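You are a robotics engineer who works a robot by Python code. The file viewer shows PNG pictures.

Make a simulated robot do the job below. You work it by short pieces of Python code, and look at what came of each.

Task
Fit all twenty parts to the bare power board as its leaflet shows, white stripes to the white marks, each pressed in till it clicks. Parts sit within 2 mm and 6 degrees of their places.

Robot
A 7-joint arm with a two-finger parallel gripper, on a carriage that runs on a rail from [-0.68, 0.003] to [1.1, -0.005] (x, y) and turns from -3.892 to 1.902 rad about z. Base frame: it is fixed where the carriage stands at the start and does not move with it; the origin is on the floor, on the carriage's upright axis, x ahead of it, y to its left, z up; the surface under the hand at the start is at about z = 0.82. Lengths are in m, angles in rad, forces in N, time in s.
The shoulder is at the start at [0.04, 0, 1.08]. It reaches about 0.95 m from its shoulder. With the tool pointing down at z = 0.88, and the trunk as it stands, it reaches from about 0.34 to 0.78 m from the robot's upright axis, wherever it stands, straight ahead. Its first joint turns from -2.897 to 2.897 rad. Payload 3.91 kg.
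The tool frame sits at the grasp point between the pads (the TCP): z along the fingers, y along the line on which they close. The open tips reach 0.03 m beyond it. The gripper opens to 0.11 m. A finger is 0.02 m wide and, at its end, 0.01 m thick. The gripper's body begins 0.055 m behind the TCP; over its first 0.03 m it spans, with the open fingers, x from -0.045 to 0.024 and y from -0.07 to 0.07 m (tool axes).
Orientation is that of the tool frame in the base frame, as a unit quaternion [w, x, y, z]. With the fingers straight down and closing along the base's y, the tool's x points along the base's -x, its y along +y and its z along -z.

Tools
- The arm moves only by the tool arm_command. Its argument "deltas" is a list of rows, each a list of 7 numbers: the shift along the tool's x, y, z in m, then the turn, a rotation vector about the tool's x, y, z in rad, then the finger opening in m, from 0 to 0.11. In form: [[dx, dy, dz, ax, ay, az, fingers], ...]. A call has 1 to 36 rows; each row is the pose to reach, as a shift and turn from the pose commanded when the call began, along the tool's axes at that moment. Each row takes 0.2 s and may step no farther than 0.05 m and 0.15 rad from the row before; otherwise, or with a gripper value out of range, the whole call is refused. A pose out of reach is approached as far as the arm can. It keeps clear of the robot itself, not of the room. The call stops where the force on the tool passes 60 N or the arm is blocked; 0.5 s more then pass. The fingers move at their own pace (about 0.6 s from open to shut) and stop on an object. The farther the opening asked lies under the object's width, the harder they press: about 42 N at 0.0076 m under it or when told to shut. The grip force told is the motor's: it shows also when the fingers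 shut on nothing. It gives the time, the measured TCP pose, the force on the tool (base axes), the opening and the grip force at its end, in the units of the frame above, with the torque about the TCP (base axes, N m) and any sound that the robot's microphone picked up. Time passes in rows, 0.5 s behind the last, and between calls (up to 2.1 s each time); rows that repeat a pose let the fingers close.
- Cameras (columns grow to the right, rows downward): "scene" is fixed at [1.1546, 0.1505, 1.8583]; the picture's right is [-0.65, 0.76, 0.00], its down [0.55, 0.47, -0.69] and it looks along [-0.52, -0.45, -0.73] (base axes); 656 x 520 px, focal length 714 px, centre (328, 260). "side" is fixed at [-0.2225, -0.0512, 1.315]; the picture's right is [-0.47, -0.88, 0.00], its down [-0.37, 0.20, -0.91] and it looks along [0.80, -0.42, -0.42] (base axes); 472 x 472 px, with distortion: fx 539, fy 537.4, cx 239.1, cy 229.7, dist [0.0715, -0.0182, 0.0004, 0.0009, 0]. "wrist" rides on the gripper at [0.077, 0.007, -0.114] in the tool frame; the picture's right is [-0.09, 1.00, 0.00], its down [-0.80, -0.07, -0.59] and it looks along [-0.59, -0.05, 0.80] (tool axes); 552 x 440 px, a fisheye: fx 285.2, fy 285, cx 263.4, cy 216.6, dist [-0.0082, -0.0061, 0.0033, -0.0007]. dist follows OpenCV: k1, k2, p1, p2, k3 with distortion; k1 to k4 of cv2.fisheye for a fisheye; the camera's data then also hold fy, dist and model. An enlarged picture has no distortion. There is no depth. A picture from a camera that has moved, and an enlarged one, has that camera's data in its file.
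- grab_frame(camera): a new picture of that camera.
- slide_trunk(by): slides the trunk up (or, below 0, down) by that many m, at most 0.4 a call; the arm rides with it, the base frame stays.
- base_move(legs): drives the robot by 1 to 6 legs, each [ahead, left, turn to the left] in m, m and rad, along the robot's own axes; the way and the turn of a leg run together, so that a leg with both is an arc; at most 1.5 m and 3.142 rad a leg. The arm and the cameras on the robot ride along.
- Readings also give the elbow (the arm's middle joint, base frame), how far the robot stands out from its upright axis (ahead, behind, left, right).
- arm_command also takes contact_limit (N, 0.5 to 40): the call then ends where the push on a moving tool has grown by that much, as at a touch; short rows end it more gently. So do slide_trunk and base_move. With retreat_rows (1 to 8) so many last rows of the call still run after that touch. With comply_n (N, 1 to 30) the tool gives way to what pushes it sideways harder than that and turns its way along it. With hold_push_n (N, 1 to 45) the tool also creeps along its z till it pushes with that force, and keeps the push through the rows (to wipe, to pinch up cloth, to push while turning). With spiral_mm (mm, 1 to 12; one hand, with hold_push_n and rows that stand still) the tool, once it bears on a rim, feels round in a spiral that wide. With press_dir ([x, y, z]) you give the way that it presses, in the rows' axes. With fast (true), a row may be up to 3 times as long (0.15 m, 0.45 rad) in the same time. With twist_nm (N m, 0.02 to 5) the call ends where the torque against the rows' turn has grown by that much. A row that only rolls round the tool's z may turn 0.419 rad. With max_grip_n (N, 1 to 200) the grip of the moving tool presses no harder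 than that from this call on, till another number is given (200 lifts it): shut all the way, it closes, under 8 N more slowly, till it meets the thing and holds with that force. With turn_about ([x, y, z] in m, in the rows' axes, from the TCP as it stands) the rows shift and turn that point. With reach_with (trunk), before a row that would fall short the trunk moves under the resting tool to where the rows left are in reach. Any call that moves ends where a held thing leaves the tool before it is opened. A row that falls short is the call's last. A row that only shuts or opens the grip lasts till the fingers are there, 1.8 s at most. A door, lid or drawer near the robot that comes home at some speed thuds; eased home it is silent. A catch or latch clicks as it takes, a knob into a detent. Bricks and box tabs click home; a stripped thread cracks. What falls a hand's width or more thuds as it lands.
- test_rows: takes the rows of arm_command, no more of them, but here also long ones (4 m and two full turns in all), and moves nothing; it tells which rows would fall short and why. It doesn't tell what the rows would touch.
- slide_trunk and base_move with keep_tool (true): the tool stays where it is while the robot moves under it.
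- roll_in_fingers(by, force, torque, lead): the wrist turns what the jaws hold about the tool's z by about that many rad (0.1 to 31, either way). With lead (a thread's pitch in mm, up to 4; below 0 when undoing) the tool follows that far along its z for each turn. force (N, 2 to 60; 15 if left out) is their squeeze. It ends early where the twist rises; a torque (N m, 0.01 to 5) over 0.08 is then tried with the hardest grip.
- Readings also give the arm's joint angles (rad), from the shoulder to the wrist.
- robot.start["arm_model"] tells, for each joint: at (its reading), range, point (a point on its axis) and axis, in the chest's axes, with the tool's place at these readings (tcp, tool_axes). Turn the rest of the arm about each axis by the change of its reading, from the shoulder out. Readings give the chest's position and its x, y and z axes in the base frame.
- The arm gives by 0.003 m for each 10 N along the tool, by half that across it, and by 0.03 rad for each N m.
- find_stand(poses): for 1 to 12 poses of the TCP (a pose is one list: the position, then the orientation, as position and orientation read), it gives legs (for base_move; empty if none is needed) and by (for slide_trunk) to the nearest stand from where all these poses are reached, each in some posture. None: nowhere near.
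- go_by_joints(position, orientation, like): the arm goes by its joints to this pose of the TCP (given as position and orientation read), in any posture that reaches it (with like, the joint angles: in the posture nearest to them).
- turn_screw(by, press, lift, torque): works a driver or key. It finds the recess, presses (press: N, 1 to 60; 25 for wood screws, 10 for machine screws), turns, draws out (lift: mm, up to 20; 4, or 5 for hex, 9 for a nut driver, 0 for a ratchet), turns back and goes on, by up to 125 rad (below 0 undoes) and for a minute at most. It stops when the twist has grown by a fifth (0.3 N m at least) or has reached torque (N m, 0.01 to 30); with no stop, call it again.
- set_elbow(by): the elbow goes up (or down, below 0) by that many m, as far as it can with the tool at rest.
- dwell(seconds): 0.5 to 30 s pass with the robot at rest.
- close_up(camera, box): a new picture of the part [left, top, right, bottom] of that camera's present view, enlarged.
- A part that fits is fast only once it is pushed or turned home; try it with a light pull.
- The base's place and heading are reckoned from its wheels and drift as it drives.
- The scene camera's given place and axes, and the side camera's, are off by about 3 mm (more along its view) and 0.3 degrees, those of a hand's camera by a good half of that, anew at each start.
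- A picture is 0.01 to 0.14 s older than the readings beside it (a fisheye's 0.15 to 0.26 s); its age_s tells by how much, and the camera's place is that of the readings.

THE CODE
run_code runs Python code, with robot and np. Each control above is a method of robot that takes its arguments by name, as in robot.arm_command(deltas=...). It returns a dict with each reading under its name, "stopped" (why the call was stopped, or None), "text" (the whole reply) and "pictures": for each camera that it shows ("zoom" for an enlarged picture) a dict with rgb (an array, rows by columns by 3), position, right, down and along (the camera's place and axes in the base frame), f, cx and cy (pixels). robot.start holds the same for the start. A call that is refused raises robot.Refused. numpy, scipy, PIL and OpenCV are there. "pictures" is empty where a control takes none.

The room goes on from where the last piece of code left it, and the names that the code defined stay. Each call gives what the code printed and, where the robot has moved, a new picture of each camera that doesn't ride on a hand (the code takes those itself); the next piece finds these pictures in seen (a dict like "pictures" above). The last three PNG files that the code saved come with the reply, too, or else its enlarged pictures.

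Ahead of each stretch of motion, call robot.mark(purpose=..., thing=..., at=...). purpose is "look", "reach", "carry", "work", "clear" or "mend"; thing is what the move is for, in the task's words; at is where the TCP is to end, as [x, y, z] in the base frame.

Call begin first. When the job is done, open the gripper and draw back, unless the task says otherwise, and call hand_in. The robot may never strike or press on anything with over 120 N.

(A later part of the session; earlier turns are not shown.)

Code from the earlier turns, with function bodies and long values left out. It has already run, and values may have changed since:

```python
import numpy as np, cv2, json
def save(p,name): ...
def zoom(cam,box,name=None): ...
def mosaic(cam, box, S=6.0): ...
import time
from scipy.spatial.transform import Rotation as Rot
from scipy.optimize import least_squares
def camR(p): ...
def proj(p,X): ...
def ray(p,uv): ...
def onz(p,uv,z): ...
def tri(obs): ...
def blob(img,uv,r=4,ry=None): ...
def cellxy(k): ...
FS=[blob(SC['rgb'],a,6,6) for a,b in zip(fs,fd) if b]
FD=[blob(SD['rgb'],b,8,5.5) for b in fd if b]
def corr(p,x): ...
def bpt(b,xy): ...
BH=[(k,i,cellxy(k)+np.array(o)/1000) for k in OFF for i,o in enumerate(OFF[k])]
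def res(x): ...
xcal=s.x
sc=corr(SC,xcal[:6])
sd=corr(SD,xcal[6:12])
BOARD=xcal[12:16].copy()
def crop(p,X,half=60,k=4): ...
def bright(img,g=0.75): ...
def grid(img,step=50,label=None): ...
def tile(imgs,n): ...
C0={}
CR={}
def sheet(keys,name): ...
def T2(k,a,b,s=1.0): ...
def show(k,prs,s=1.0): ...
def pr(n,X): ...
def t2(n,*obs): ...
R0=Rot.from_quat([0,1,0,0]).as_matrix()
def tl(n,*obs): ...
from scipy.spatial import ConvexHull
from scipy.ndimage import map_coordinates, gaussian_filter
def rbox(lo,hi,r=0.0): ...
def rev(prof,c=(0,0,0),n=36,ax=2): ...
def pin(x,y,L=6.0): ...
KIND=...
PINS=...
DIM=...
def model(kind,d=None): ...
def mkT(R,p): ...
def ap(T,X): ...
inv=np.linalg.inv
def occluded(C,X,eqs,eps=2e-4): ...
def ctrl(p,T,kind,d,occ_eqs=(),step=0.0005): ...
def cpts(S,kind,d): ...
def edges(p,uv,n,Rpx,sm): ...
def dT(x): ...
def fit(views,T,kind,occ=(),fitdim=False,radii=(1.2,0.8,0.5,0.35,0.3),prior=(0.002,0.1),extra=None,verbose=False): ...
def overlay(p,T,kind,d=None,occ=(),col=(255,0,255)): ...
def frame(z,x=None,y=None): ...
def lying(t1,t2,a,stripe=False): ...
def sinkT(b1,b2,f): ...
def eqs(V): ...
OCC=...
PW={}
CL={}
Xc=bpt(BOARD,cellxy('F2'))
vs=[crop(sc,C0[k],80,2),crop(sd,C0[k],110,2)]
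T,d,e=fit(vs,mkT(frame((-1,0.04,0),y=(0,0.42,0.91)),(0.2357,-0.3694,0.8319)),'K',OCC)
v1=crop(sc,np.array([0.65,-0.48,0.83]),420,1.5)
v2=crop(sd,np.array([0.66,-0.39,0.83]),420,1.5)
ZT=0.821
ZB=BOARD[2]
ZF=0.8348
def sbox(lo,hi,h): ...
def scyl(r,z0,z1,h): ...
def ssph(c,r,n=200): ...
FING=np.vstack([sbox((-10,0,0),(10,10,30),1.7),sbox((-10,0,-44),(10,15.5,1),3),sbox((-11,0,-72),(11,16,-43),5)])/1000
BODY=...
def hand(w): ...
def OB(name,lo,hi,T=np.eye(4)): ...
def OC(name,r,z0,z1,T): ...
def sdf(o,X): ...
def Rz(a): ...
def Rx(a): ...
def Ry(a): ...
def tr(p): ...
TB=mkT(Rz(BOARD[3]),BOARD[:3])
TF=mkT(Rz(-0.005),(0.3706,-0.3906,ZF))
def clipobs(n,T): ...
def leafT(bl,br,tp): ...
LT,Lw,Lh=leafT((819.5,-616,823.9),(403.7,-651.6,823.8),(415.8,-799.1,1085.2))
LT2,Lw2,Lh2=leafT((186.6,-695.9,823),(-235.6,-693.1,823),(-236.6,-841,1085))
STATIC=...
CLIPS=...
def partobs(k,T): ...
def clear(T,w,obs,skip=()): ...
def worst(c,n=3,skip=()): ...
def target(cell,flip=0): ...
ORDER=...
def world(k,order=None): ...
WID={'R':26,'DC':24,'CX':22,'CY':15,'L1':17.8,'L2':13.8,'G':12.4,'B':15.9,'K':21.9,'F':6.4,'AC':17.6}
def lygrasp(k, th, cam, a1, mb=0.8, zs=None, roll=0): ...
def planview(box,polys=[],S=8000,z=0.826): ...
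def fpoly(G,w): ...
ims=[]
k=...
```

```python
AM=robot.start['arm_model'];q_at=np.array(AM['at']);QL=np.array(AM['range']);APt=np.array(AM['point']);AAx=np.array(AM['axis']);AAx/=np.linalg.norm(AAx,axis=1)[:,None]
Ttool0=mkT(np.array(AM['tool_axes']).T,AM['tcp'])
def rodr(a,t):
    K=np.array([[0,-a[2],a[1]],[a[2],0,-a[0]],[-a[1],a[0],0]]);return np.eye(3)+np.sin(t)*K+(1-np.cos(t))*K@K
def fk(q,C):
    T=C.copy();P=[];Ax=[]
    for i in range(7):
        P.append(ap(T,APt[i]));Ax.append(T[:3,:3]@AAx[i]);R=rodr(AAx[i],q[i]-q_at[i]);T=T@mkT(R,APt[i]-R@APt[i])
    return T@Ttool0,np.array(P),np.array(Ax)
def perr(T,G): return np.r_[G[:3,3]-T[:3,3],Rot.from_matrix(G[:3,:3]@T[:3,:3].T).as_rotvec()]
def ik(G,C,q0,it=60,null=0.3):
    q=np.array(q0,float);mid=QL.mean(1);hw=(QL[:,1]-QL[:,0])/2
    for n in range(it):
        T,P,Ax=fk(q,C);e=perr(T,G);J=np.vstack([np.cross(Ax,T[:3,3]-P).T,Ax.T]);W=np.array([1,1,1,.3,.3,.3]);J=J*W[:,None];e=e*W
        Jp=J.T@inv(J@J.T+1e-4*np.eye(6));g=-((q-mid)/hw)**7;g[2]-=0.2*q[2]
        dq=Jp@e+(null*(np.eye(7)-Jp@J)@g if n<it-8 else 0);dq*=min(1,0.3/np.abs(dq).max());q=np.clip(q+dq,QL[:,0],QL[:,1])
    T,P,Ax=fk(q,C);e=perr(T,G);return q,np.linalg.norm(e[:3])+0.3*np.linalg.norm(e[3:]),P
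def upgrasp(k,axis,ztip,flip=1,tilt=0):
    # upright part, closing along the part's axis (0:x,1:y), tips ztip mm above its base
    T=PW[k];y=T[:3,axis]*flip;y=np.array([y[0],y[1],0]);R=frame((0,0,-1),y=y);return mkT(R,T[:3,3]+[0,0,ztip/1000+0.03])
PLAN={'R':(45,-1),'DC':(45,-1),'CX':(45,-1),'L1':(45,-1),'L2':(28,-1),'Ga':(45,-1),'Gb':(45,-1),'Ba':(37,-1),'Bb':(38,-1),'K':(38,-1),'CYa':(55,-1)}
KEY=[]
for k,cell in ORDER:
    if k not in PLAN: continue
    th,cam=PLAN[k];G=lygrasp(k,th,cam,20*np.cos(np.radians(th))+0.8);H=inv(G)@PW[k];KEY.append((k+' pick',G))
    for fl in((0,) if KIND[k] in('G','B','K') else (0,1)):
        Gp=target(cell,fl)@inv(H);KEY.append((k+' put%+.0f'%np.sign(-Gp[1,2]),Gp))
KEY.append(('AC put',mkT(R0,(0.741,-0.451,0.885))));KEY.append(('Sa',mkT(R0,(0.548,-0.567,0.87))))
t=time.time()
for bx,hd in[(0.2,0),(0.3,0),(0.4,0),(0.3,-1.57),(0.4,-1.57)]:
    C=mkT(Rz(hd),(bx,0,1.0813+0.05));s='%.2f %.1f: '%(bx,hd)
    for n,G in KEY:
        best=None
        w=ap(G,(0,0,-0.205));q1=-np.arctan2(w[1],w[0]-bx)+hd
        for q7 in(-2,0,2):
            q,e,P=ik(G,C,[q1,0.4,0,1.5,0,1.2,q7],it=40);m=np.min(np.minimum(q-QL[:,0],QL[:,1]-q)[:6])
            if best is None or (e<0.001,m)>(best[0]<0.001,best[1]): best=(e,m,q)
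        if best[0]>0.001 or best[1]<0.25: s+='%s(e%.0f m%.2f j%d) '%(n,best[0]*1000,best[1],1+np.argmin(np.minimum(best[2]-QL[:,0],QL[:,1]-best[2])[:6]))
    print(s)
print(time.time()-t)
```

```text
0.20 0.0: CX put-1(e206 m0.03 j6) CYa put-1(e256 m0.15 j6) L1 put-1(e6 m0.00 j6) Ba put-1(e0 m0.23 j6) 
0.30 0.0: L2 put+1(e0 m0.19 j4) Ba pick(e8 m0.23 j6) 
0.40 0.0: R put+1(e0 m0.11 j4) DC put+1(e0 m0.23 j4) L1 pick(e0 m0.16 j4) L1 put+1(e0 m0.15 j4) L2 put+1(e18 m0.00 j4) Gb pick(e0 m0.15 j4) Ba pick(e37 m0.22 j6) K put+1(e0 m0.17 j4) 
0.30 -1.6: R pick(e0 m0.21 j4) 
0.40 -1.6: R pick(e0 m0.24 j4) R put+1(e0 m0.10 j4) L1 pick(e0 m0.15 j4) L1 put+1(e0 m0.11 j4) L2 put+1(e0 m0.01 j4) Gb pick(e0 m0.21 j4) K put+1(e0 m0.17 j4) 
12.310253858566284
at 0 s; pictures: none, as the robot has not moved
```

```python
W0=robot.start['pictures']['wrist']
def poseT(r):
    w,x,y,z=r['orientation'];return mkT(Rot.from_quat([x,y,z,w]).as_matrix(),r['position'])
def camT(p): return mkT(camR(p),p['position'])
def setcam(p,T):
    q={k:v for k,v in p.items() if not k.startswith('_g')};q['position']=T[:3,3].copy();q['right'],q['down'],q['along']=T[:3,:3].T.copy();return q
HE=inv(poseT(robot.start))@camT(W0)     # nominal mount
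CAL={'D':np.eye(4),'E':np.eye(4)}       # world = D @ reading ; mount correction E
ST={'r':robot.start,'cmd':poseT(robot.start),'w':0.11}
def tcp(): return CAL['D']@poseT(ST['r'])
def fishpx(Tc,X):
    c=ap(inv(Tc),X);r=np.hypot(c[0],c[1]);th=np.arctan2(r,c[2]);k=W0['dist'];td=th*(1+k[0]*th**2+k[1]*th**4+k[2]*th**6+k[3]*th**8)
    return np.array([W0['cx']+W0['f']*td*c[0]/r,W0['cy']+W0['fy']*td*c[1]/r])
def shot(cam,X,k=6.0):
    X=np.array(X,float)
    if cam=='wrist':
        uv=fishpx(tcp()@HE@CAL['E'],X);W,H=552,440;w=h=552/k
    else:
        b=corr(robot.start['pictures'][cam],xcal[:6] if cam=='scene' else xcal[6:12]);H,W=b['rgb'].shape[:2];w,h=W/k,H/k;uv=proj(b,X)
        if cam=='side':
            n=(uv-[b['cx'],b['cy']])/b['f'];r2=n@n;uv=n*(1+0.0715*r2-0.0182*r2**2)*b['f']+[b['cx'],b['cy']]
    l=float(np.clip(uv[0]-w/2,0,W-w));t=float(np.clip(uv[1]-h/2,0,H-h))
    p=robot.close_up(camera=cam,box=[l,t,l+w,t+h])['pictures']['zoom']
    if cam=='wrist':
        raw=camT(p);q=setcam(p,CAL['D']@raw@CAL['E']);q['raw']=raw
    else: q=corr(p,xcal[:6] if cam=='scene' else xcal[6:12])
    q['cam']=cam;return q
FH=(onz(sc,np.array(FS),ZF)+onz(sd,np.array(FD),ZF))/2
BHW=np.array([bpt(BOARD,xy) for k,i,xy in BH])
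def ortho(p,c,z,half,S=8000):
    n=int(2*half*S);g=(np.arange(n)-(n-1)/2)/S;xx,yy=np.meshgrid(c[0]+g,c[1]+g);X=np.stack([xx,yy,0*xx+z],-1);uv=proj(p,X).astype(np.float32)
    uv[(X-p['position'])@p['along']<0.01]=-10
    return cv2.remap(p['rgb'],uv[...,0],uv[...,1],cv2.INTER_CUBIC,borderValue=(128,128,128))
def findholes(p,HW,search=0.006,dbg=None,occ=()):
    uv=proj(p,HW);H,W=p['rgb'].shape[:2];m=(uv[:,0]>12)&(uv[:,0]<W-12)&(uv[:,1]>12)&(uv[:,1]<H-12)&((HW-p['position'])@p['along']>0.02)
    if len(occ): m&=~occluded(p['position'],HW,occ)
    P=HW[m]
    if len(P)<2: return []
    S=8000;maps=[];N=int(search*S)
    for X in P:
        g=ortho(p,X,X[2],search+0.003,S).astype(float).mean(2);g=np.sqrt(g);d=gaussian_filter(g,0.0014*S)-gaussian_filter(g,0.0005*S);maps.append(d)
    n=maps[0].shape[0];c=(n-1)/2;tot=sum(gaussian_filter(np.clip(d,0,1.0),3) for d in maps);e=int(0.003*S);tot[:e]=tot[-e:]=0;tot[:,:e]=0;tot[:,-e:]=0
    iy,ix=np.unravel_index(tot.argmax(),tot.shape);out=[]
    for X,d in zip(P,maps):
        r=int(0.0012*S);sub=d[iy-r:iy+r+1,ix-r:ix+r+1];jy,jx=np.unravel_index(sub.argmax(),sub.shape)
        if sub.max()<0.5 or min(jy,jx)==0 or max(jy,jx)==2*r: continue
        jy+=iy-r;jx+=ix-r;q=int(0.0009*S);pa=np.clip(d[jy-q:jy+q+1,jx-q:jx+q+1]-0.5*d[jy,jx],0,None);yy,xx=np.mgrid[-q:q+1,-q:q+1]
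        Y=X+[(jx+(pa*xx).sum()/pa.sum()-c)/S,(jy+(pa*yy).sum()/pa.sum()-c)/S,0];out.append((X,proj(p,Y)))
    return out
OBS=[]   # (stand id, picture data, raw camera pose, [(X,uv)])
def addobs(p,HW,stand,search=0.006,occ=()):
    o=findholes(p,HW,search,occ=occ)
    if o: OBS.append((stand,{k:p[k] for k in('f','cx','cy')},p['raw'],np.array([a for a,b in o]),np.array([b for a,b in o])))
    return o
ims=[]
for X in[(0.3,-0.43,ZF),(0.3,-0.35,ZF),(0.42,-0.43,ZF),(0.42,-0.35,ZF)]:
    p=shot('wrist',X);o=addobs(p,FH,0);im=p['rgb'].copy()
    for Xh,uv in o: cv2.circle(im,tuple(np.round(uv).astype(int)),8,(0,255,0),1)
    print(len(o),np.mean([onz(p,uv,ZF)-Xh for Xh,uv in o],0)*1000,np.std([onz(p,uv,ZF)-Xh for Xh,uv in o],0)*1000);ims.append(im)
save(tile(ims,2),'a.png')
```

```text
15 [-1.2297 -0.4839  0.    ] [0.2061 0.1697 0.    ]
17 [-1.3423 -0.7019  0.    ] [0.2339 0.1523 0.    ]
17 [-1.8279 -0.3361  0.    ] [0.2664 0.1568 0.    ]
17 [-1.8688 -0.5433  0.    ] [0.3189 0.196  0.    ]
at 0 s; pictures: a.png
```

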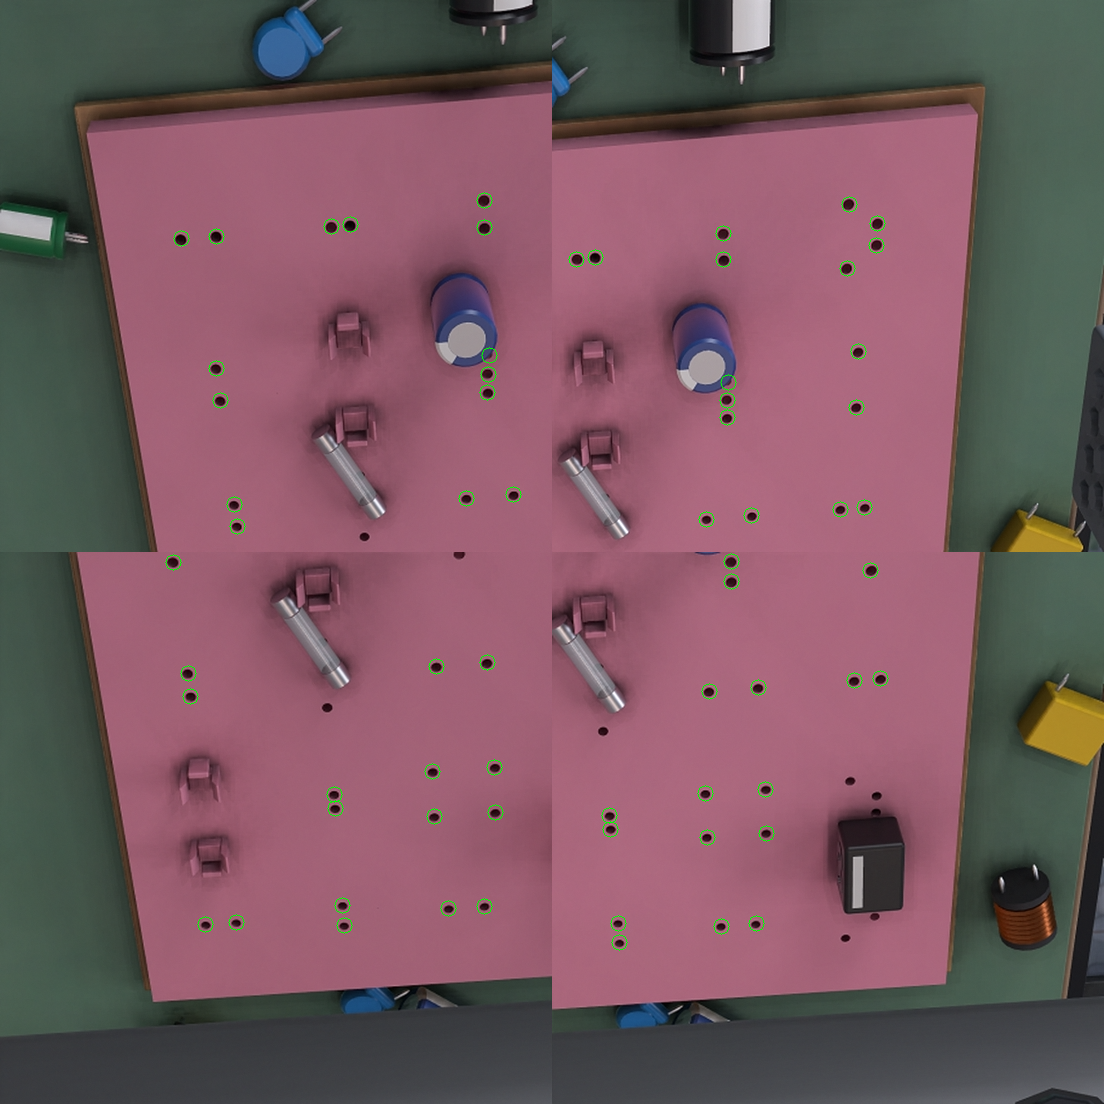

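```python
LOG=[]
def upd(r,tag=''):
    ST['r']=r;ST['w_meas']=r['gripper_width'];LOG.append((tag,{k:v for k,v in r.items() if k!='pictures'}));return r
robot.mark(purpose='reach',thing='fuse',at=[0.463,-0.547,0.853])
r=upd(robot.base_move(legs=[[0.26,0,0]]),'drive');print(r['text'])
ims=[]
for X in[(0.45,-0.40,ZF),(0.59,-0.43,ZB),(0.59,-0.35,ZB),(0.68,-0.43,ZB),(0.68,-0.35,ZB),(0.62,-0.49,ZT)]:
    p=shot('wrist',X);HW=FH if X[2]==ZF else BHW;o=addobs(p,HW,1,0.009) if X[2]!=ZT else [];im=p['rgb'].copy()
    for Xh,uv in o: cv2.circle(im,tuple(np.round(uv).astype(int)),8,(0,255,0),1)
    if o: print(len(o),np.mean([onz(p,uv,Xh[2])-Xh for Xh,uv in o],0)*1000,np.std([onz(p,uv,Xh[2])-Xh for Xh,uv in o],0)*1000)
    ims.append(im)
save(tile(ims,3),'a.png')
```

```text
time: 2.1
position: [0.4643, -0.4165, 1.1255]
orientation: [0.0, 0.003, 1.0, 0.0]
ft_force: [0.3, 0.4, 0.1]
moment: [0.0, 0.01, -0.02]
gripper_width: 0.1102
grasp_force: 0.0
joint angles: [1.134, 0.178, -0.052, 1.826, 0.01, 1.138, -1.19]
elbow: [0.3383, -0.0958, 1.4476]
trunk travel left (down, up): [-0.525, 0.065]
robot x, y, heading: [0.2573, -0.0026, -0.004]
stands out: [1.053, 1.147, 0.235, 0.483]
chest position: [0.2565, -0.0025, 1.0788]
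chest axes: [[1.0, -0.0058, -0.0001], [0.0058, 1.0, 0.0], [0.0001, 0.0, 1.0]]
12 [-0.1611 -1.1986  0.    ] [0.1897 0.249  0.    ]
24 [-0.7619 -0.7549  0.    ] [0.2212 0.1333 0.    ]
21 [-0.7157 -0.8492  0.    ] [0.1589 0.1077 0.    ]
24 [-1.0485 -0.6546  0.    ] [0.2749 0.1355 0.    ]
24 [-1.0953 -0.799   0.    ] [0.2906 0.149  0.    ]
at 2 s; pictures: scene, side, a.png
```

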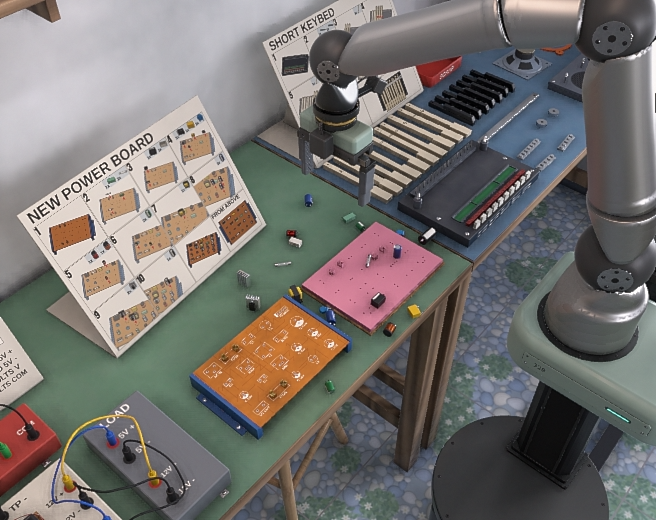

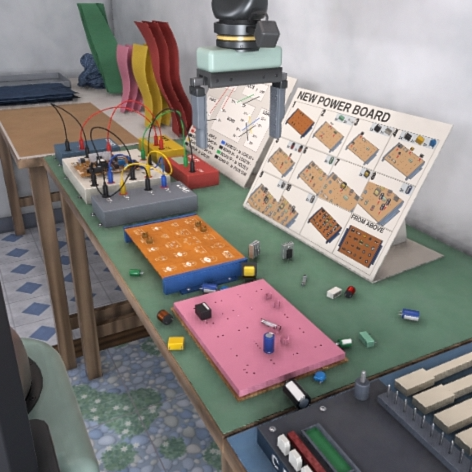

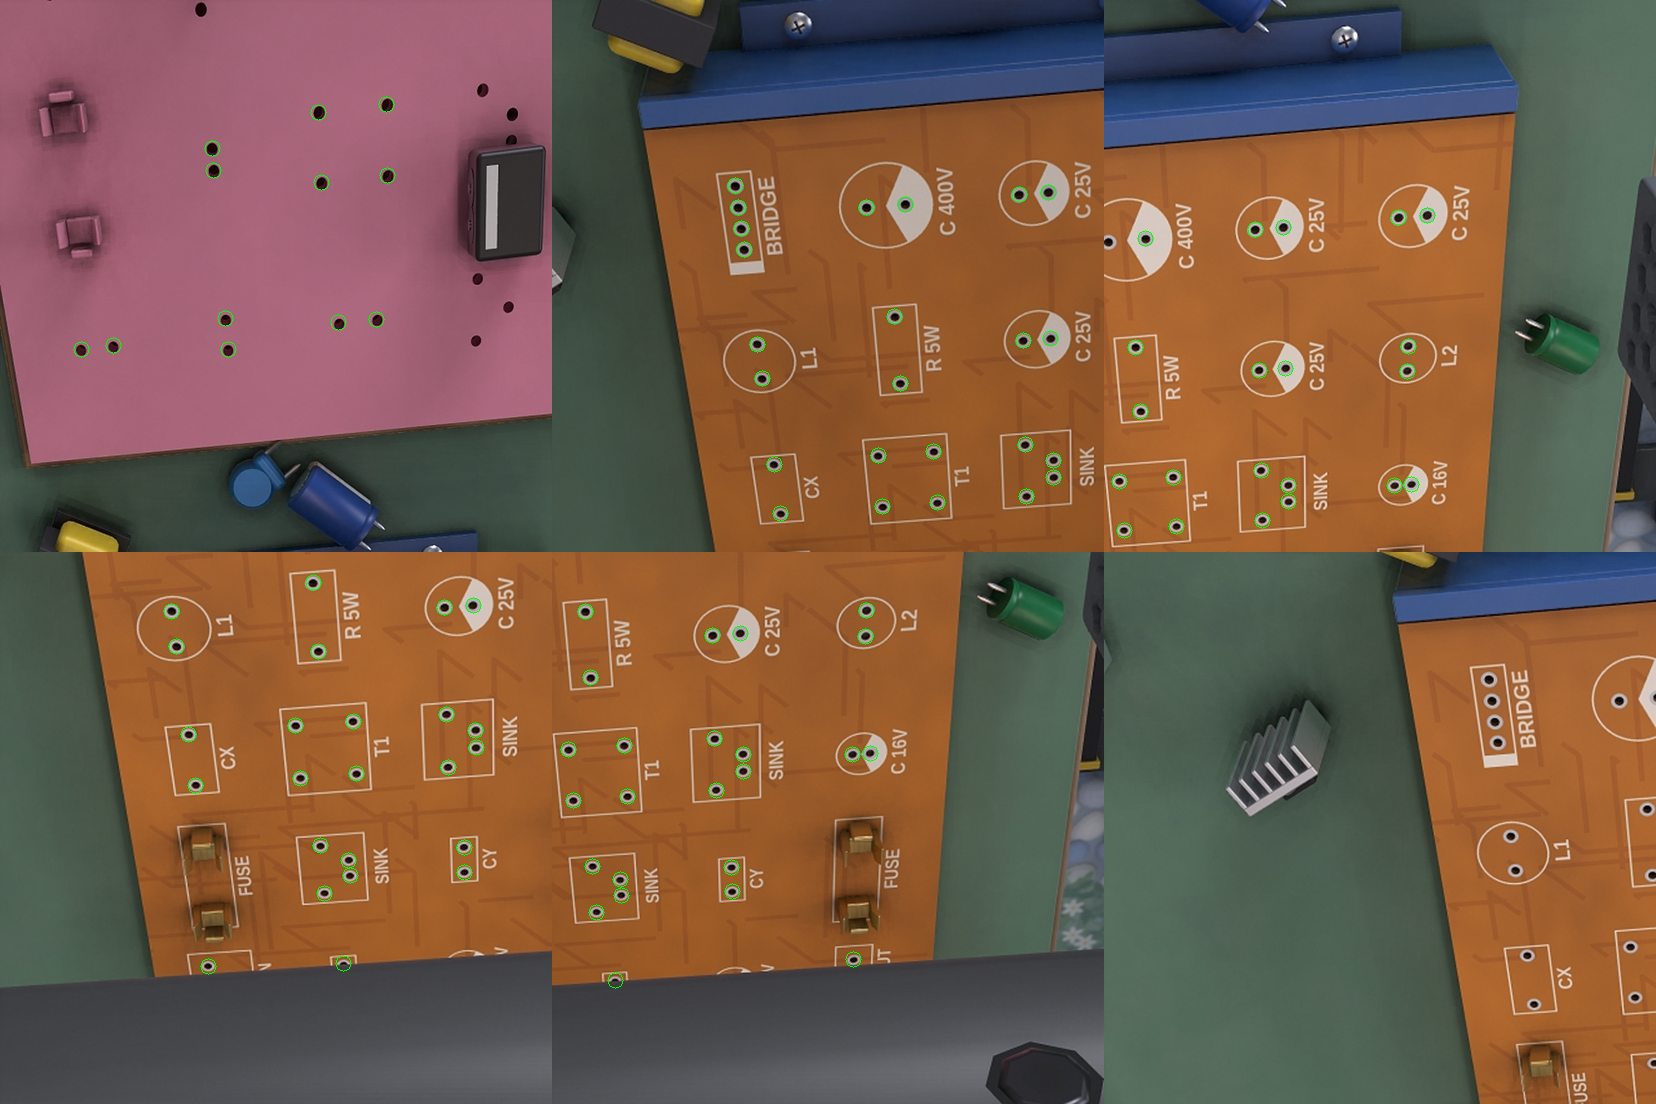

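```python
p=robot.grab_frame(camera='wrist')['pictures']['wrist'];ims=[cv2.resize(p['rgb'],(552,440))]
for X,k in[((0.50,-0.47,ZT),5),((0.5,-0.33,ZT),5),((0.42,-0.6,ZT),3),((0.33,-0.72,ZT),3),((0.6,-0.6,ZT),3),((0.3,-0.4,ZT),2.5),((0.6,-0.1,0.1),2.5),((0.25,-0.2,0.1),2.5)]:
    ims.append(bright(shot('wrist',X,k)['rgb']))
save(tile(ims,3),'a.png')
ims=[bright(shot(c,X,k)['rgb'],0.6) for c,X,k in[('scene',(0.66,-0.33,ZT),6),('side',(0.68,-0.32,ZT),6),('side',(0.6,-0.32,ZT),6),('scene',(0.1,-0.6,ZT),3),('side',(0.4,-0.78,ZT),3),('scene',(0.15,-0.4,ZT),4)]]
save(tile(ims,3),'b.png')
```

```text
at 2 s; pictures: a.png, b.png
```

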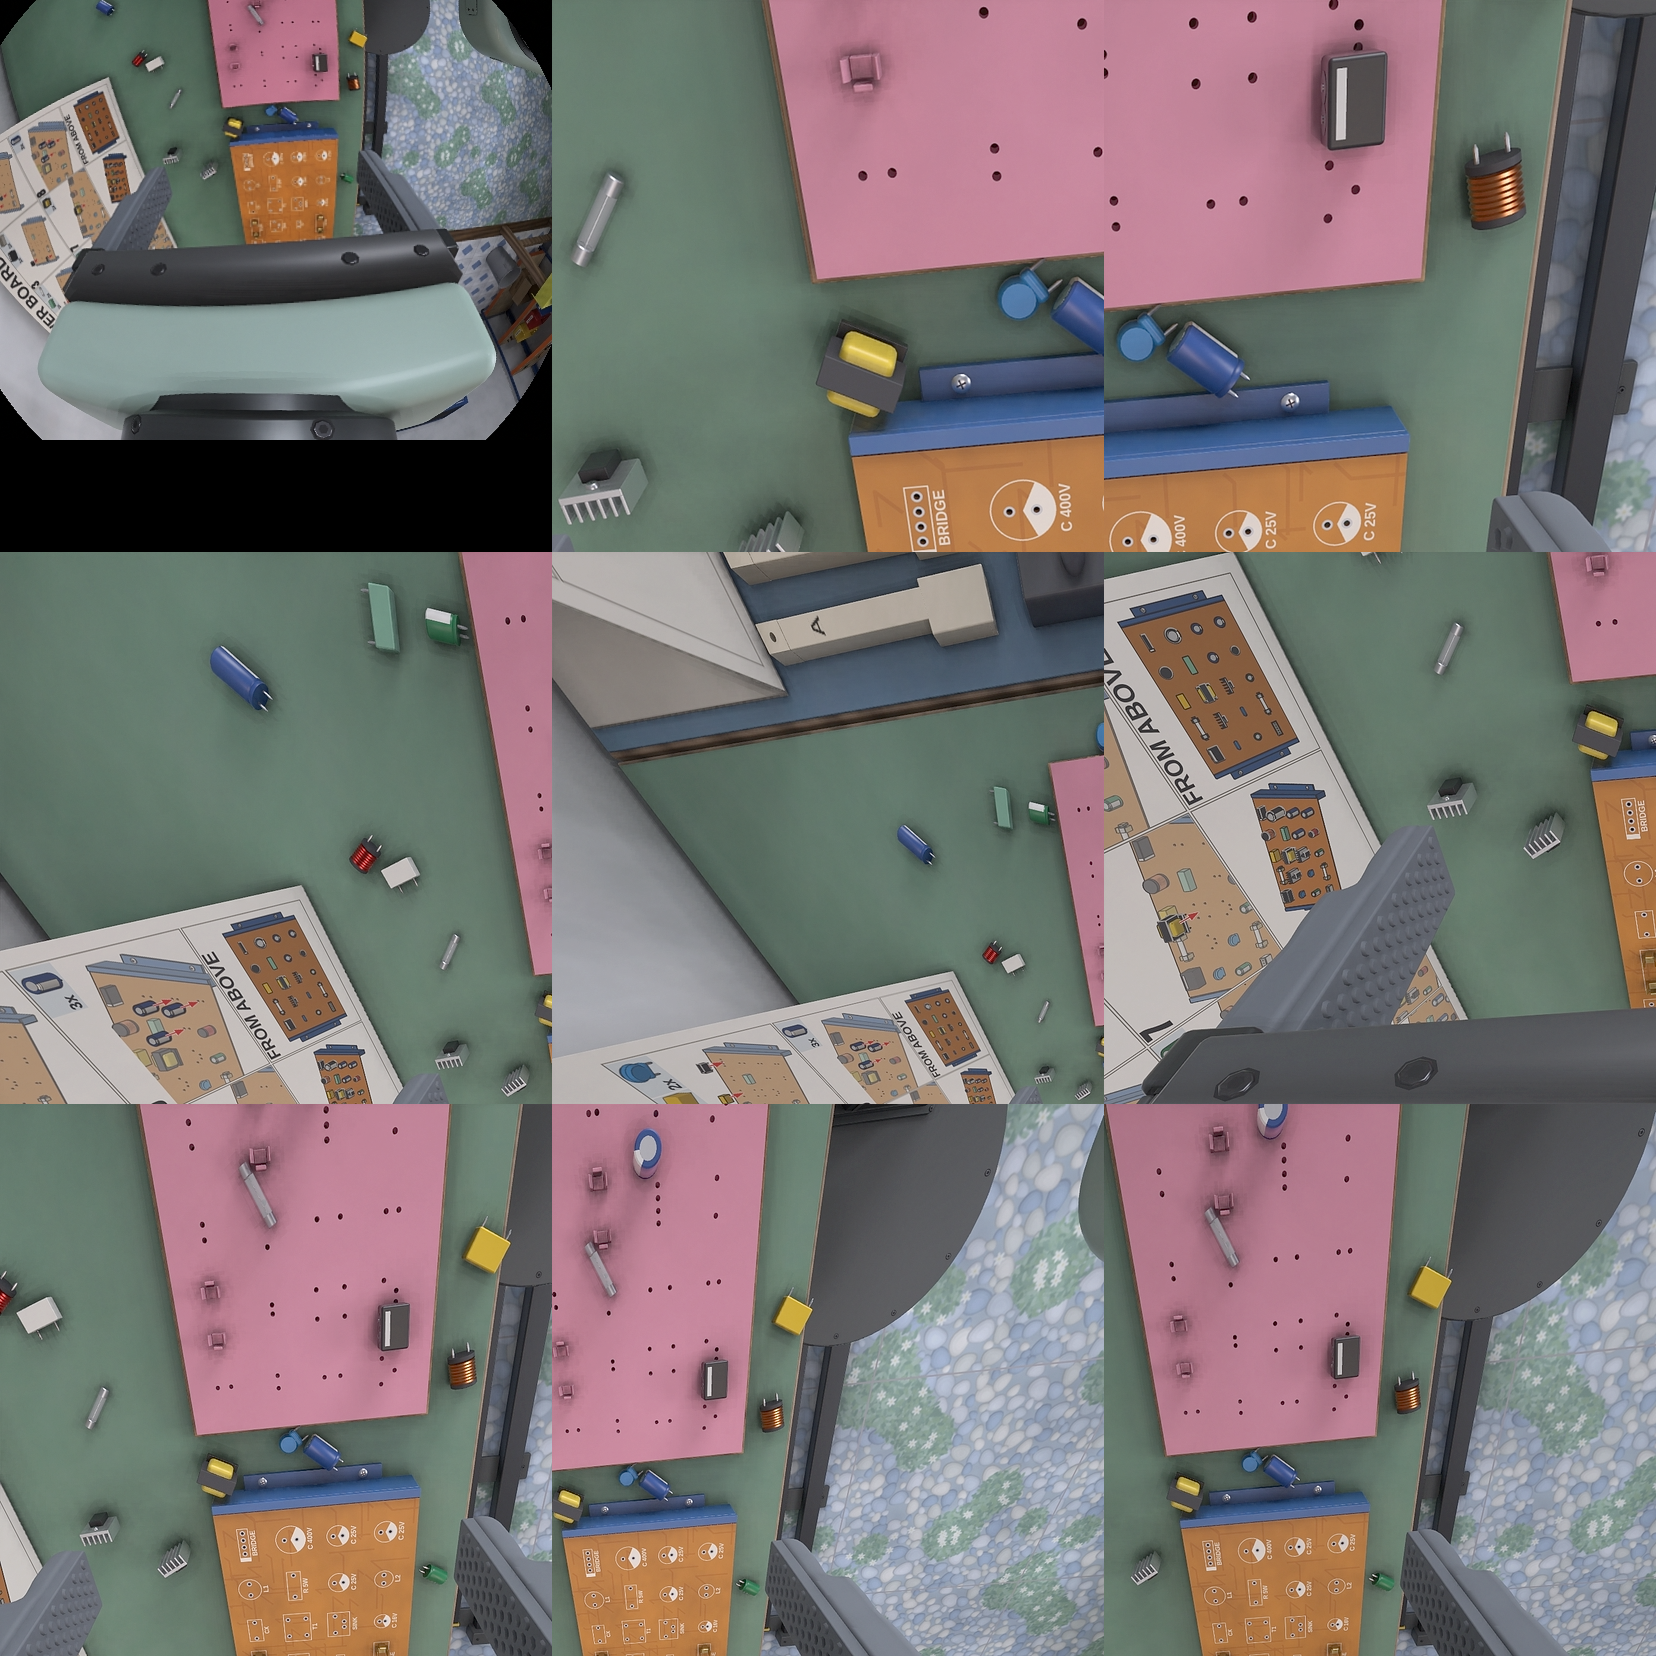

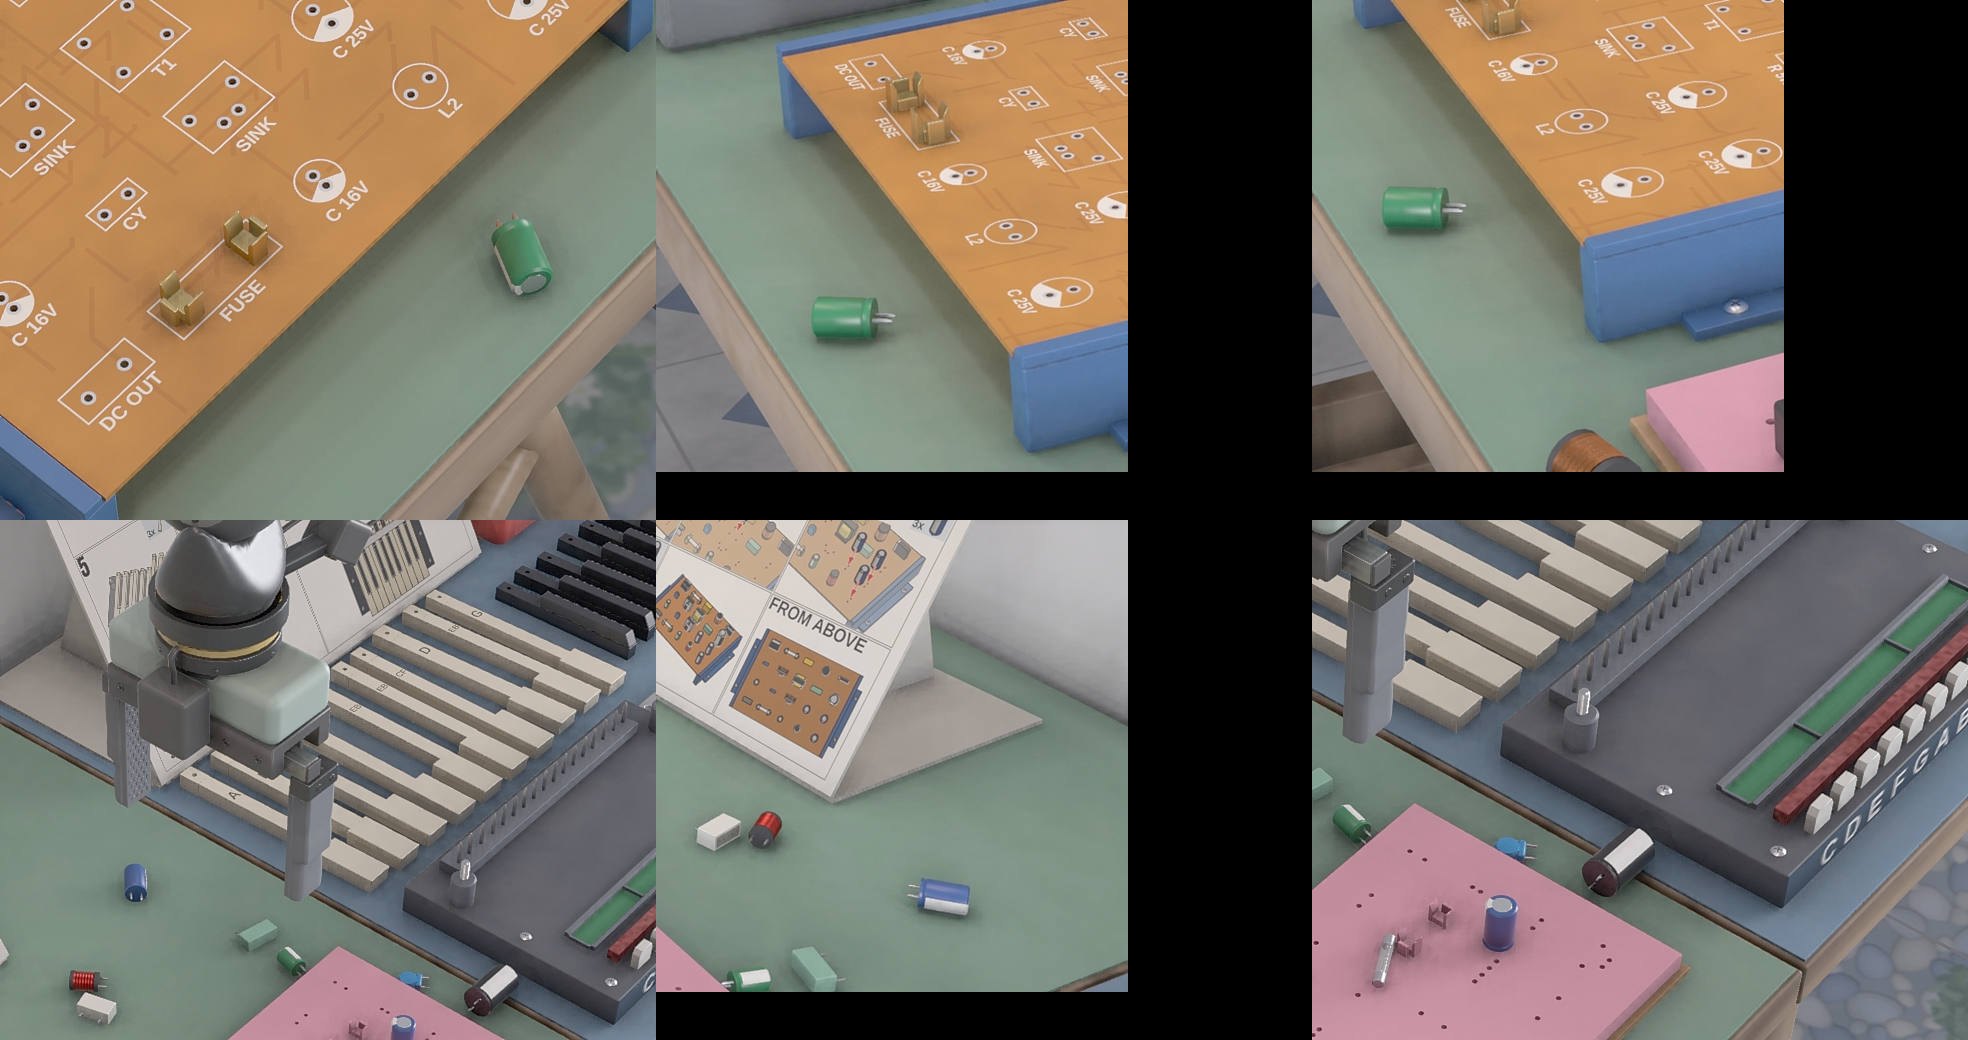

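```python
def decomp(R,ref=None):
    z=R[:,2];ax=np.cross([0,0,-1.],z);s=np.linalg.norm(ax);t=ax/s*np.arctan2(s,-z[2]) if s>1e-9 else np.zeros(3)
    M=Rot.from_rotvec(-t).as_matrix()@R@R0.T;psi=np.arctan2(M[1,0],M[0,0])
    if ref is not None: psi+=2*np.pi*np.round((ref-psi)/(2*np.pi))
    return np.array([t[0],t[1],psi])
def comp(v): return Rot.from_rotvec([v[0],v[1],0]).as_matrix()@Rz(v[2])@R0
TIP=np.array([0,0,0.025])
def vec(T,w,ref): return np.r_[ap(T,TIP),decomp(T[:3,:3],ref),w]
def unvec(v):
    R=comp(v[3:6]);return mkT(R,v[:3]-R@TIP)
def psinow():
    q=ST['r']['joint angles'];return decomp(tcp()[:3,:3],-q[6]-q[0]-0.056)[2]
def chest():
    r=ST['r'];return CAL['D']@mkT(camR(dict(zip(('right','down','along'),r['chest axes']))),r['chest position'])
def mkpath(wps,v=0.036,om=0.125,vend=None,v0=None,start=None):
    # wps: dicts T,w,(psi),(r blend radius),(v speed limit on the leg that ends here)
    V=[start if start is not None else vec(tcp(),ST['w'],psinow())]
    for p in wps: V.append(vec(p['T'],p.get('w',V[-1][6]),p.get('psi',V[-1][5])))
    V=np.array(V);n=len(V)
    def met(a,b): return max(np.linalg.norm(b[:3]-a[:3]),np.linalg.norm(b[3:6]-a[3:6])*v/om,1e-6)
    Ls=[met(V[i],V[i+1]) for i in range(n-1)];pts=[V[0]];lim=[wps[0].get('v',v)]
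    for i in range(1,n):
        r=wps[i-1].get('r',0.03);vi=wps[i-1].get('v',v)
        if i==n-1: a=V[i]
        else:
            fa=min(r/Ls[i-1],0.5 if i>1 else 0.9);fb=min(r/Ls[i],0.5 if i<n-2 else 0.9);a=V[i]+(V[i-1]-V[i])*fa;b=V[i]+(V[i+1]-V[i])*fb
        p0=pts[-1]
        for t in np.linspace(0,1,40)[1:]: pts.append(p0+(a-p0)*t);lim.append(vi)
        if i<n-1:
            for t in np.linspace(0,1,20)[1:]: pts.append(a*(1-t)**2+2*t*(1-t)*V[i]+b*t*t);lim.append(vi*(1-t)+t*wps[i].get('v',v))
    pts=np.array(pts);ds=np.array([met(pts[i],pts[i+1]) for i in range(len(pts)-1)]);sp=np.array(lim,float);acc=0.012
    sp[0]=min(sp[0],v0 or 0.006);sp[-1]=min(sp[-1],vend or 0.003)
    for i in range(1,len(sp)): sp[i]=min(sp[i],np.sqrt(sp[i-1]**2+2*acc*ds[i-1]))
    for i in range(len(sp)-2,-1,-1): sp[i]=min(sp[i],np.sqrt(sp[i+1]**2+2*acc*0.7*ds[i]))
    tt=np.r_[0,np.cumsum(ds/((sp[1:]+sp[:-1])/2))];N=max(1,int(np.ceil(tt[-1])));ts=np.arange(1,N+1)*tt[-1]/N
    return np.stack([np.interp(ts,tt,pts[:,j]) for j in range(7)],1)
def torows(P,base=None):
    B=inv(tcp() if base is None else base);rows=[]
    for p in P:
        D=B@unvec(p);rows.append([float(x) for x in np.r_[D[:3,3],Rot.from_matrix(D[:3,:3]).as_rotvec(),np.clip(p[6],0,0.11)]])
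    return rows
def heldpts(k,H): return ap(H,np.vstack(model(KIND[k])[0])[::2])
def check(P,obs,wfix=None,held=None,kin=True,test=True,q0=None):
    out={};q=np.array(ST['r']['joint angles'] if q0 is None else q0);C=chest();mm=9;em=0
    Q=np.vstack([[(a+b)/2,b] for a,b in zip(np.vstack([P[:1],P[:-1]]),P)])
    for i,p in enumerate(Q):
        T=unvec(p);c=clear(T,wfix if wfix is not None else p[6],obs)
        if held is not None:
            X=ap(T,heldpts(*held))
            for o in obs:
                d=sdf(o,X).min()
                if d<0.02: c['held-'+o[0]]=min(d,c.get('held-'+o[0],1))
        for k,v in c.items():
            if v<out.get(k,(1,))[0]: out[k]=(v,i//2)
        if kin and i%2:
            q,e,J=ik(T,C,q,it=14,null=0.1);em=max(em,e);m=np.minimum(q-QL[:,0],QL[:,1]-q)
            if m.min()<mm: mm=m.min();mj=(m.argmin()+1,i//2)
            X=J[3]+(J[5]-J[3])*np.linspace(0,1,10)[:,None]
            for o in obs:
                if o[0].startswith('leaf') or o[0]=='plugs':
                    d=sdf(o,X).min()-0.055
                    if d<out.get('arm-'+o[0],(1,))[0]: out['arm-'+o[0]]=(d,i//2)
    print(len(P),'rows;',' '.join('%s:%.1f@%d'%(k,v[0]*1000,v[1]) for k,v in sorted(out.items(),key=lambda t:t[1][0])[:7]))
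    if kin: print('  ik err %.1f margin %.2f joint/row %s'%(em*1000,mm,mj),q.round(2))
    if test:
        S=P if len(P)<=36 else P[np.round(np.linspace(0,len(P)-1,36)).astype(int)]
        print('  test:',robot.test_rows(deltas=torows(S))['text'][:400])
    return q
def run(P,tag='',base=None,**kw):
    P=np.array(P);chunks=np.array_split(P,int(np.ceil(len(P)/36)))
    for j,c in enumerate(chunks):
        r=upd(robot.arm_command(deltas=torows(c,base if j==0 else unvec(chunks[j-1][-1])),**kw),tag);ST['w']=float(c[-1][6]);ST['goal']=unvec(c[-1])
        if r['stopped']: break
    e=perr(tcp(),unvec(P[-1]))
    extra=[l for l in r['text'].split('\n') if l.split(':')[0] not in('time','position','orientation','ft_force','moment','gripper_width','grasp_force','joint angles','elbow','trunk travel left (down, up)','robot x, y, heading','stands out','chest position','chest axes')]
    print('[%s] t=%.1f stop=%s err=%s mm %s mrad F=%s w=%.1f g=%.1f q=%s'%(tag,r['time'],r['stopped'],(e[:3]*1000).round(2),(e[3:]*1000).round(1),r['ft_force'],r['gripper_width']*1000,r['grasp_force'],np.round(r['joint angles'],2)),extra)
    return r
def mark(purpose,thing,T):
    robot.mark(purpose=purpose,thing=thing,at=[float(x) for x in (inv(CAL['D'])@T)[:3,3].round(4)])
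def up(T,h): return tr((0,0,h))@T
def back(T,h): return T@tr((0,0,-h))
def fusegrasp(T,th,cam,xc,dz=2.5,sgn=1):
    a=T[:3,0]*sgn;a=np.array([a[0],a[1],0]);a/=np.linalg.norm(a);u=np.array([0,0,1.]);t=np.radians(th)
    z=-(np.sin(t)*a+np.cos(t)*u);e=np.cos(t)*a-np.sin(t)*u;c1=T[:3,3]+a*xc/1000-u*dz/1000
    return mkT(frame(z,x=cam*e),c1-e*0.010-z*0.030)
for k in('Fa','Fb'):
    PW[k]=mkT(frame((0,0,1),x=PW[k][:3,0]*np.sign(PW[k][0,0])),PW[k][:3,3]);obs=world(k);cell=dict(ORDER)[k]
    for sgn in(1,-1):
        for th in(25,35,45):
            s='%s sgn%+d th%d'%(k,sgn,th)
            for xc in(-2,0,2,4):
                G=fusegrasp(PW[k],th,-sgn,xc,sgn=sgn);H=inv(G)@PW[k]
                s+=' | %d %s %s'%(xc,worst(clear(G,0.010,obs),1,('table','foam','foambase'))[0],worst(clear(target(cell)@inv(H),0.0064,obs),1,('board',))[0])
            print(s)
ims=[]
for s in(-1,1):
    for x in(0.01,-0.01):
        X=ap(tcp(),(x,s*0.0551,0.03));p=shot('wrist',X);c=crop(p,X,60,4);im=grid(bright(c['rgb']));cv2.drawMarker(im,tuple(np.round(proj(c,X)).astype(int)),(255,0,0));ims.append(im);CR[(s,x)]=c
save(tile(ims,4),'a.png')
```

```text
Fa sgn+1 th25 | -2 DC:28.2 clip:-0.5 | 0 DC:29.1 clip:-0.5 | 2 DC:30.1 clip:-0.2 | 4 DC:31.2 clip:0.5
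Fa sgn+1 th35 | -2 Sa*:22.8 clip:-0.2 | 0 Sa*:22.3 clip:0.9 | 2 Sa*:22.1 clip:2.0 | 4 Sa*:22.0 clip:1.5
Fa sgn+1 th45 | -2 Sa*:12.6 clip:1.4 | 0 Sa*:13.0 clip:2.9 | 2 Sa*:13.8 clip:1.4 | 4 leaflet*:13.9 clip:0.0
Fa sgn-1 th25 | -2 DC:36.2 clip:-0.5 | 0 DC:35.1 clip:-0.5 | 2 DC:34.0 clip:-0.2 | 4 DC:33.0 clip:0.5
Fa sgn-1 th35 | -2 DC:32.3 clip:-0.2 | 0 DC:31.3 clip:0.9 | 2 DC:30.4 clip:2.0 | 4 DC:29.6 clip:1.5
Fa sgn-1 th45 | -2 fclip*:13.2 clip:1.4 | 0 fclip*:12.3 clip:2.9 | 2 fclip*:11.5 clip:1.4 | 4 fclip*:10.9 clip:0.0
Fb sgn+1 th25 | -2 fclip:-1.0 clip:-0.5 | 0 fclip:-1.1 clip:-0.5 | 2 fclip:-1.1 clip:-0.2 | 4 fclip:-1.0 clip:0.5
Fb sgn+1 th35 | -2 fclip:-1.0 clip:-0.2 | 0 fclip:-1.1 clip:0.9 | 2 fclip:-0.8 clip:2.0 | 4 fclip:-0.2 clip:1.5
Fb sgn+1 th45 | -2 fclip:-0.8 clip:1.4 | 0 fclip:-0.4 clip:2.9 | 2 fclip:0.8 clip:1.4 | 4 fclip:2.0 clip:0.0
Fb sgn-1 th25 | -2 fclip:5.2 clip:-0.5 | 0 fclip:3.3 clip:-0.5 | 2 fclip:1.6 clip:-0.2 | 4 fclip:0.2 clip:0.5
Fb sgn-1 th35 | -2 fclip:3.0 clip:-0.2 | 0 fclip:1.4 clip:0.9 | 2 fclip:-0.1 clip:2.0 | 4 fclip:-0.6 clip:1.5
Fb sgn-1 th45 | -2 fclip:0.8 clip:1.4 | 0 fclip:-0.4 clip:2.9 | 2 fclip:-0.8 clip:1.4 | 4 fclip:-1.0 clip:0.0
at 2 s; pictures: a.png
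```

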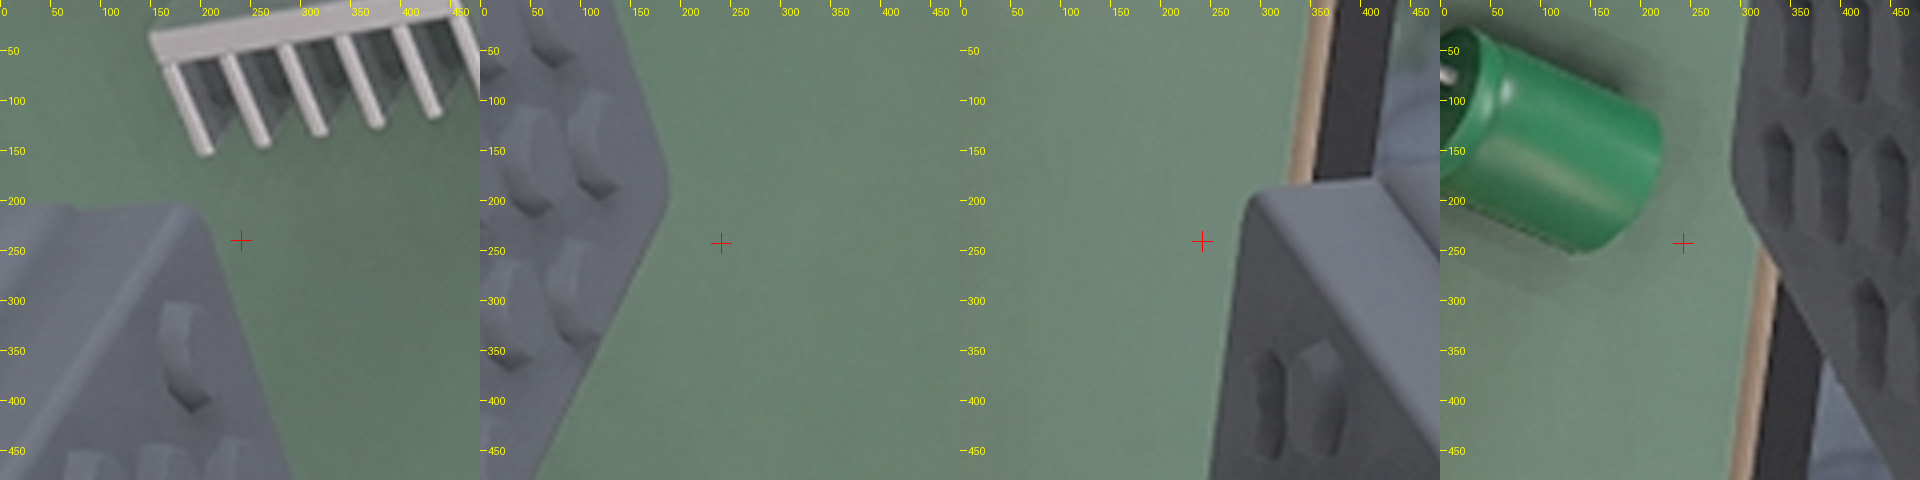

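```python
def calib(show=True):
    def mats(x): return [mkT(Rot.from_rotvec(x[3:6]).as_matrix(),(0,0,0)),None]
    c0=np.array([0.55,-0.42,0.85])
    def Dm(x): return tr(c0)@dT(x)@tr(-c0)
    poses={}
    for o in OBS: poses.setdefault(o[2].tobytes(),len(poses))
    n=len(poses)
    def rs(x):
        E=dT(x[:6]);Ds=[Dm(x[6:12]),Dm(x[12:18])];r=[]
        for st,pi,raw,X,uv in OBS:
            j=poses[raw.tobytes()];N=dT(x[18+6*j:24+6*j]);p=setcam(pi,Ds[st]@raw@inv(HE)@N@HE@E);r.append((proj(p,X)-uv).ravel()/0.5)
        r+=[x[:3]/0.002,x[3:6]/0.003]
        for s in(6,12): r+=[x[s:s+3]/0.006,x[s+3:s+6]/[0.0007,0.0007,0.01]]
        r.append((x[18:].reshape(-1,6)/NOISE).ravel())
        return np.concatenate(r)
    x0=np.zeros(18+6*n)
    if 'x' in CAL: x0[:18]=CAL['x'][:18]
    s=least_squares(rs,x0,loss='soft_l1',x_scale=1e-3,max_nfev=30);x=s.x;CAL['x']=x;CAL['E']=dT(x[:6]);CAL['D']=Dm(x[12:18])
    sg=np.sqrt(np.diag(inv(s.jac.T@s.jac)))
    if show:
        print('E',(x[:6]*1000).round(2),'+-',(sg[:6]*1000).round(2));print('D',(x[12:18]*1000).round(2),'+-',(sg[12:18]*1000).round(2),'rms',np.sqrt(np.mean(s.fun**2)).round(2))
        print('pose res',(x[18:].reshape(-1,6)*1000).round(2)[-6:])
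NOISE=np.array([2e-4,2e-4,2e-4,1e-3,1e-3,1e-3])
calib()
k='Fa';G=fusegrasp(PW[k],38,-1,1.2,sgn=1);obs=world(k)
P=mkpath([dict(T=up(G,0.03),w=0.016)])
check(P,obs)
mark('reach','fuse',G)
r=run(P,'to Fa')
```

```text
E [ 0.23 -0.11 -0.24 -3.6  -1.51 -0.76] +- [1.84 1.82 1.83 1.09 2.02 2.44]
D [-1.22  1.67  0.61 -0.28  0.08 -1.88] +- [1.85 1.91 1.84 0.74 0.67 3.07] rms 0.64
pose res [[ 0.    0.   -0.   -0.34 -0.46  0.01]
 [ 0.    0.   -0.    0.6   0.18  0.01]]
11 rows; table:30.5@10 Sa*:45.7@10 leaflet*:51.5@10 arm-leaflet:52.6@10 T1:55.4@8 foam:56.4@10 foambase:59.4@10
  ik err 0.0 margin 0.39 joint/row (np.int64(6), 10) [ 1.08  1.17 -0.18  0.96 -0.14  1.62 -0.47]
  test: every row is in reach
[to Fa] t=4.9 stop=None err=[-1.67 -1.76  1.27] mm [ 2.4 -2.7 -4.8] mrad F=[0.2, -1.0, 1.7] w=15.9 g=0.0 q=[ 1.04  1.18 -0.26  0.96 -0.08  1.61 -0.5 ] ["joints allow a turn about the tool's z of: [4.014, -2.793]"]
at 5 s; pictures: scene, side
```

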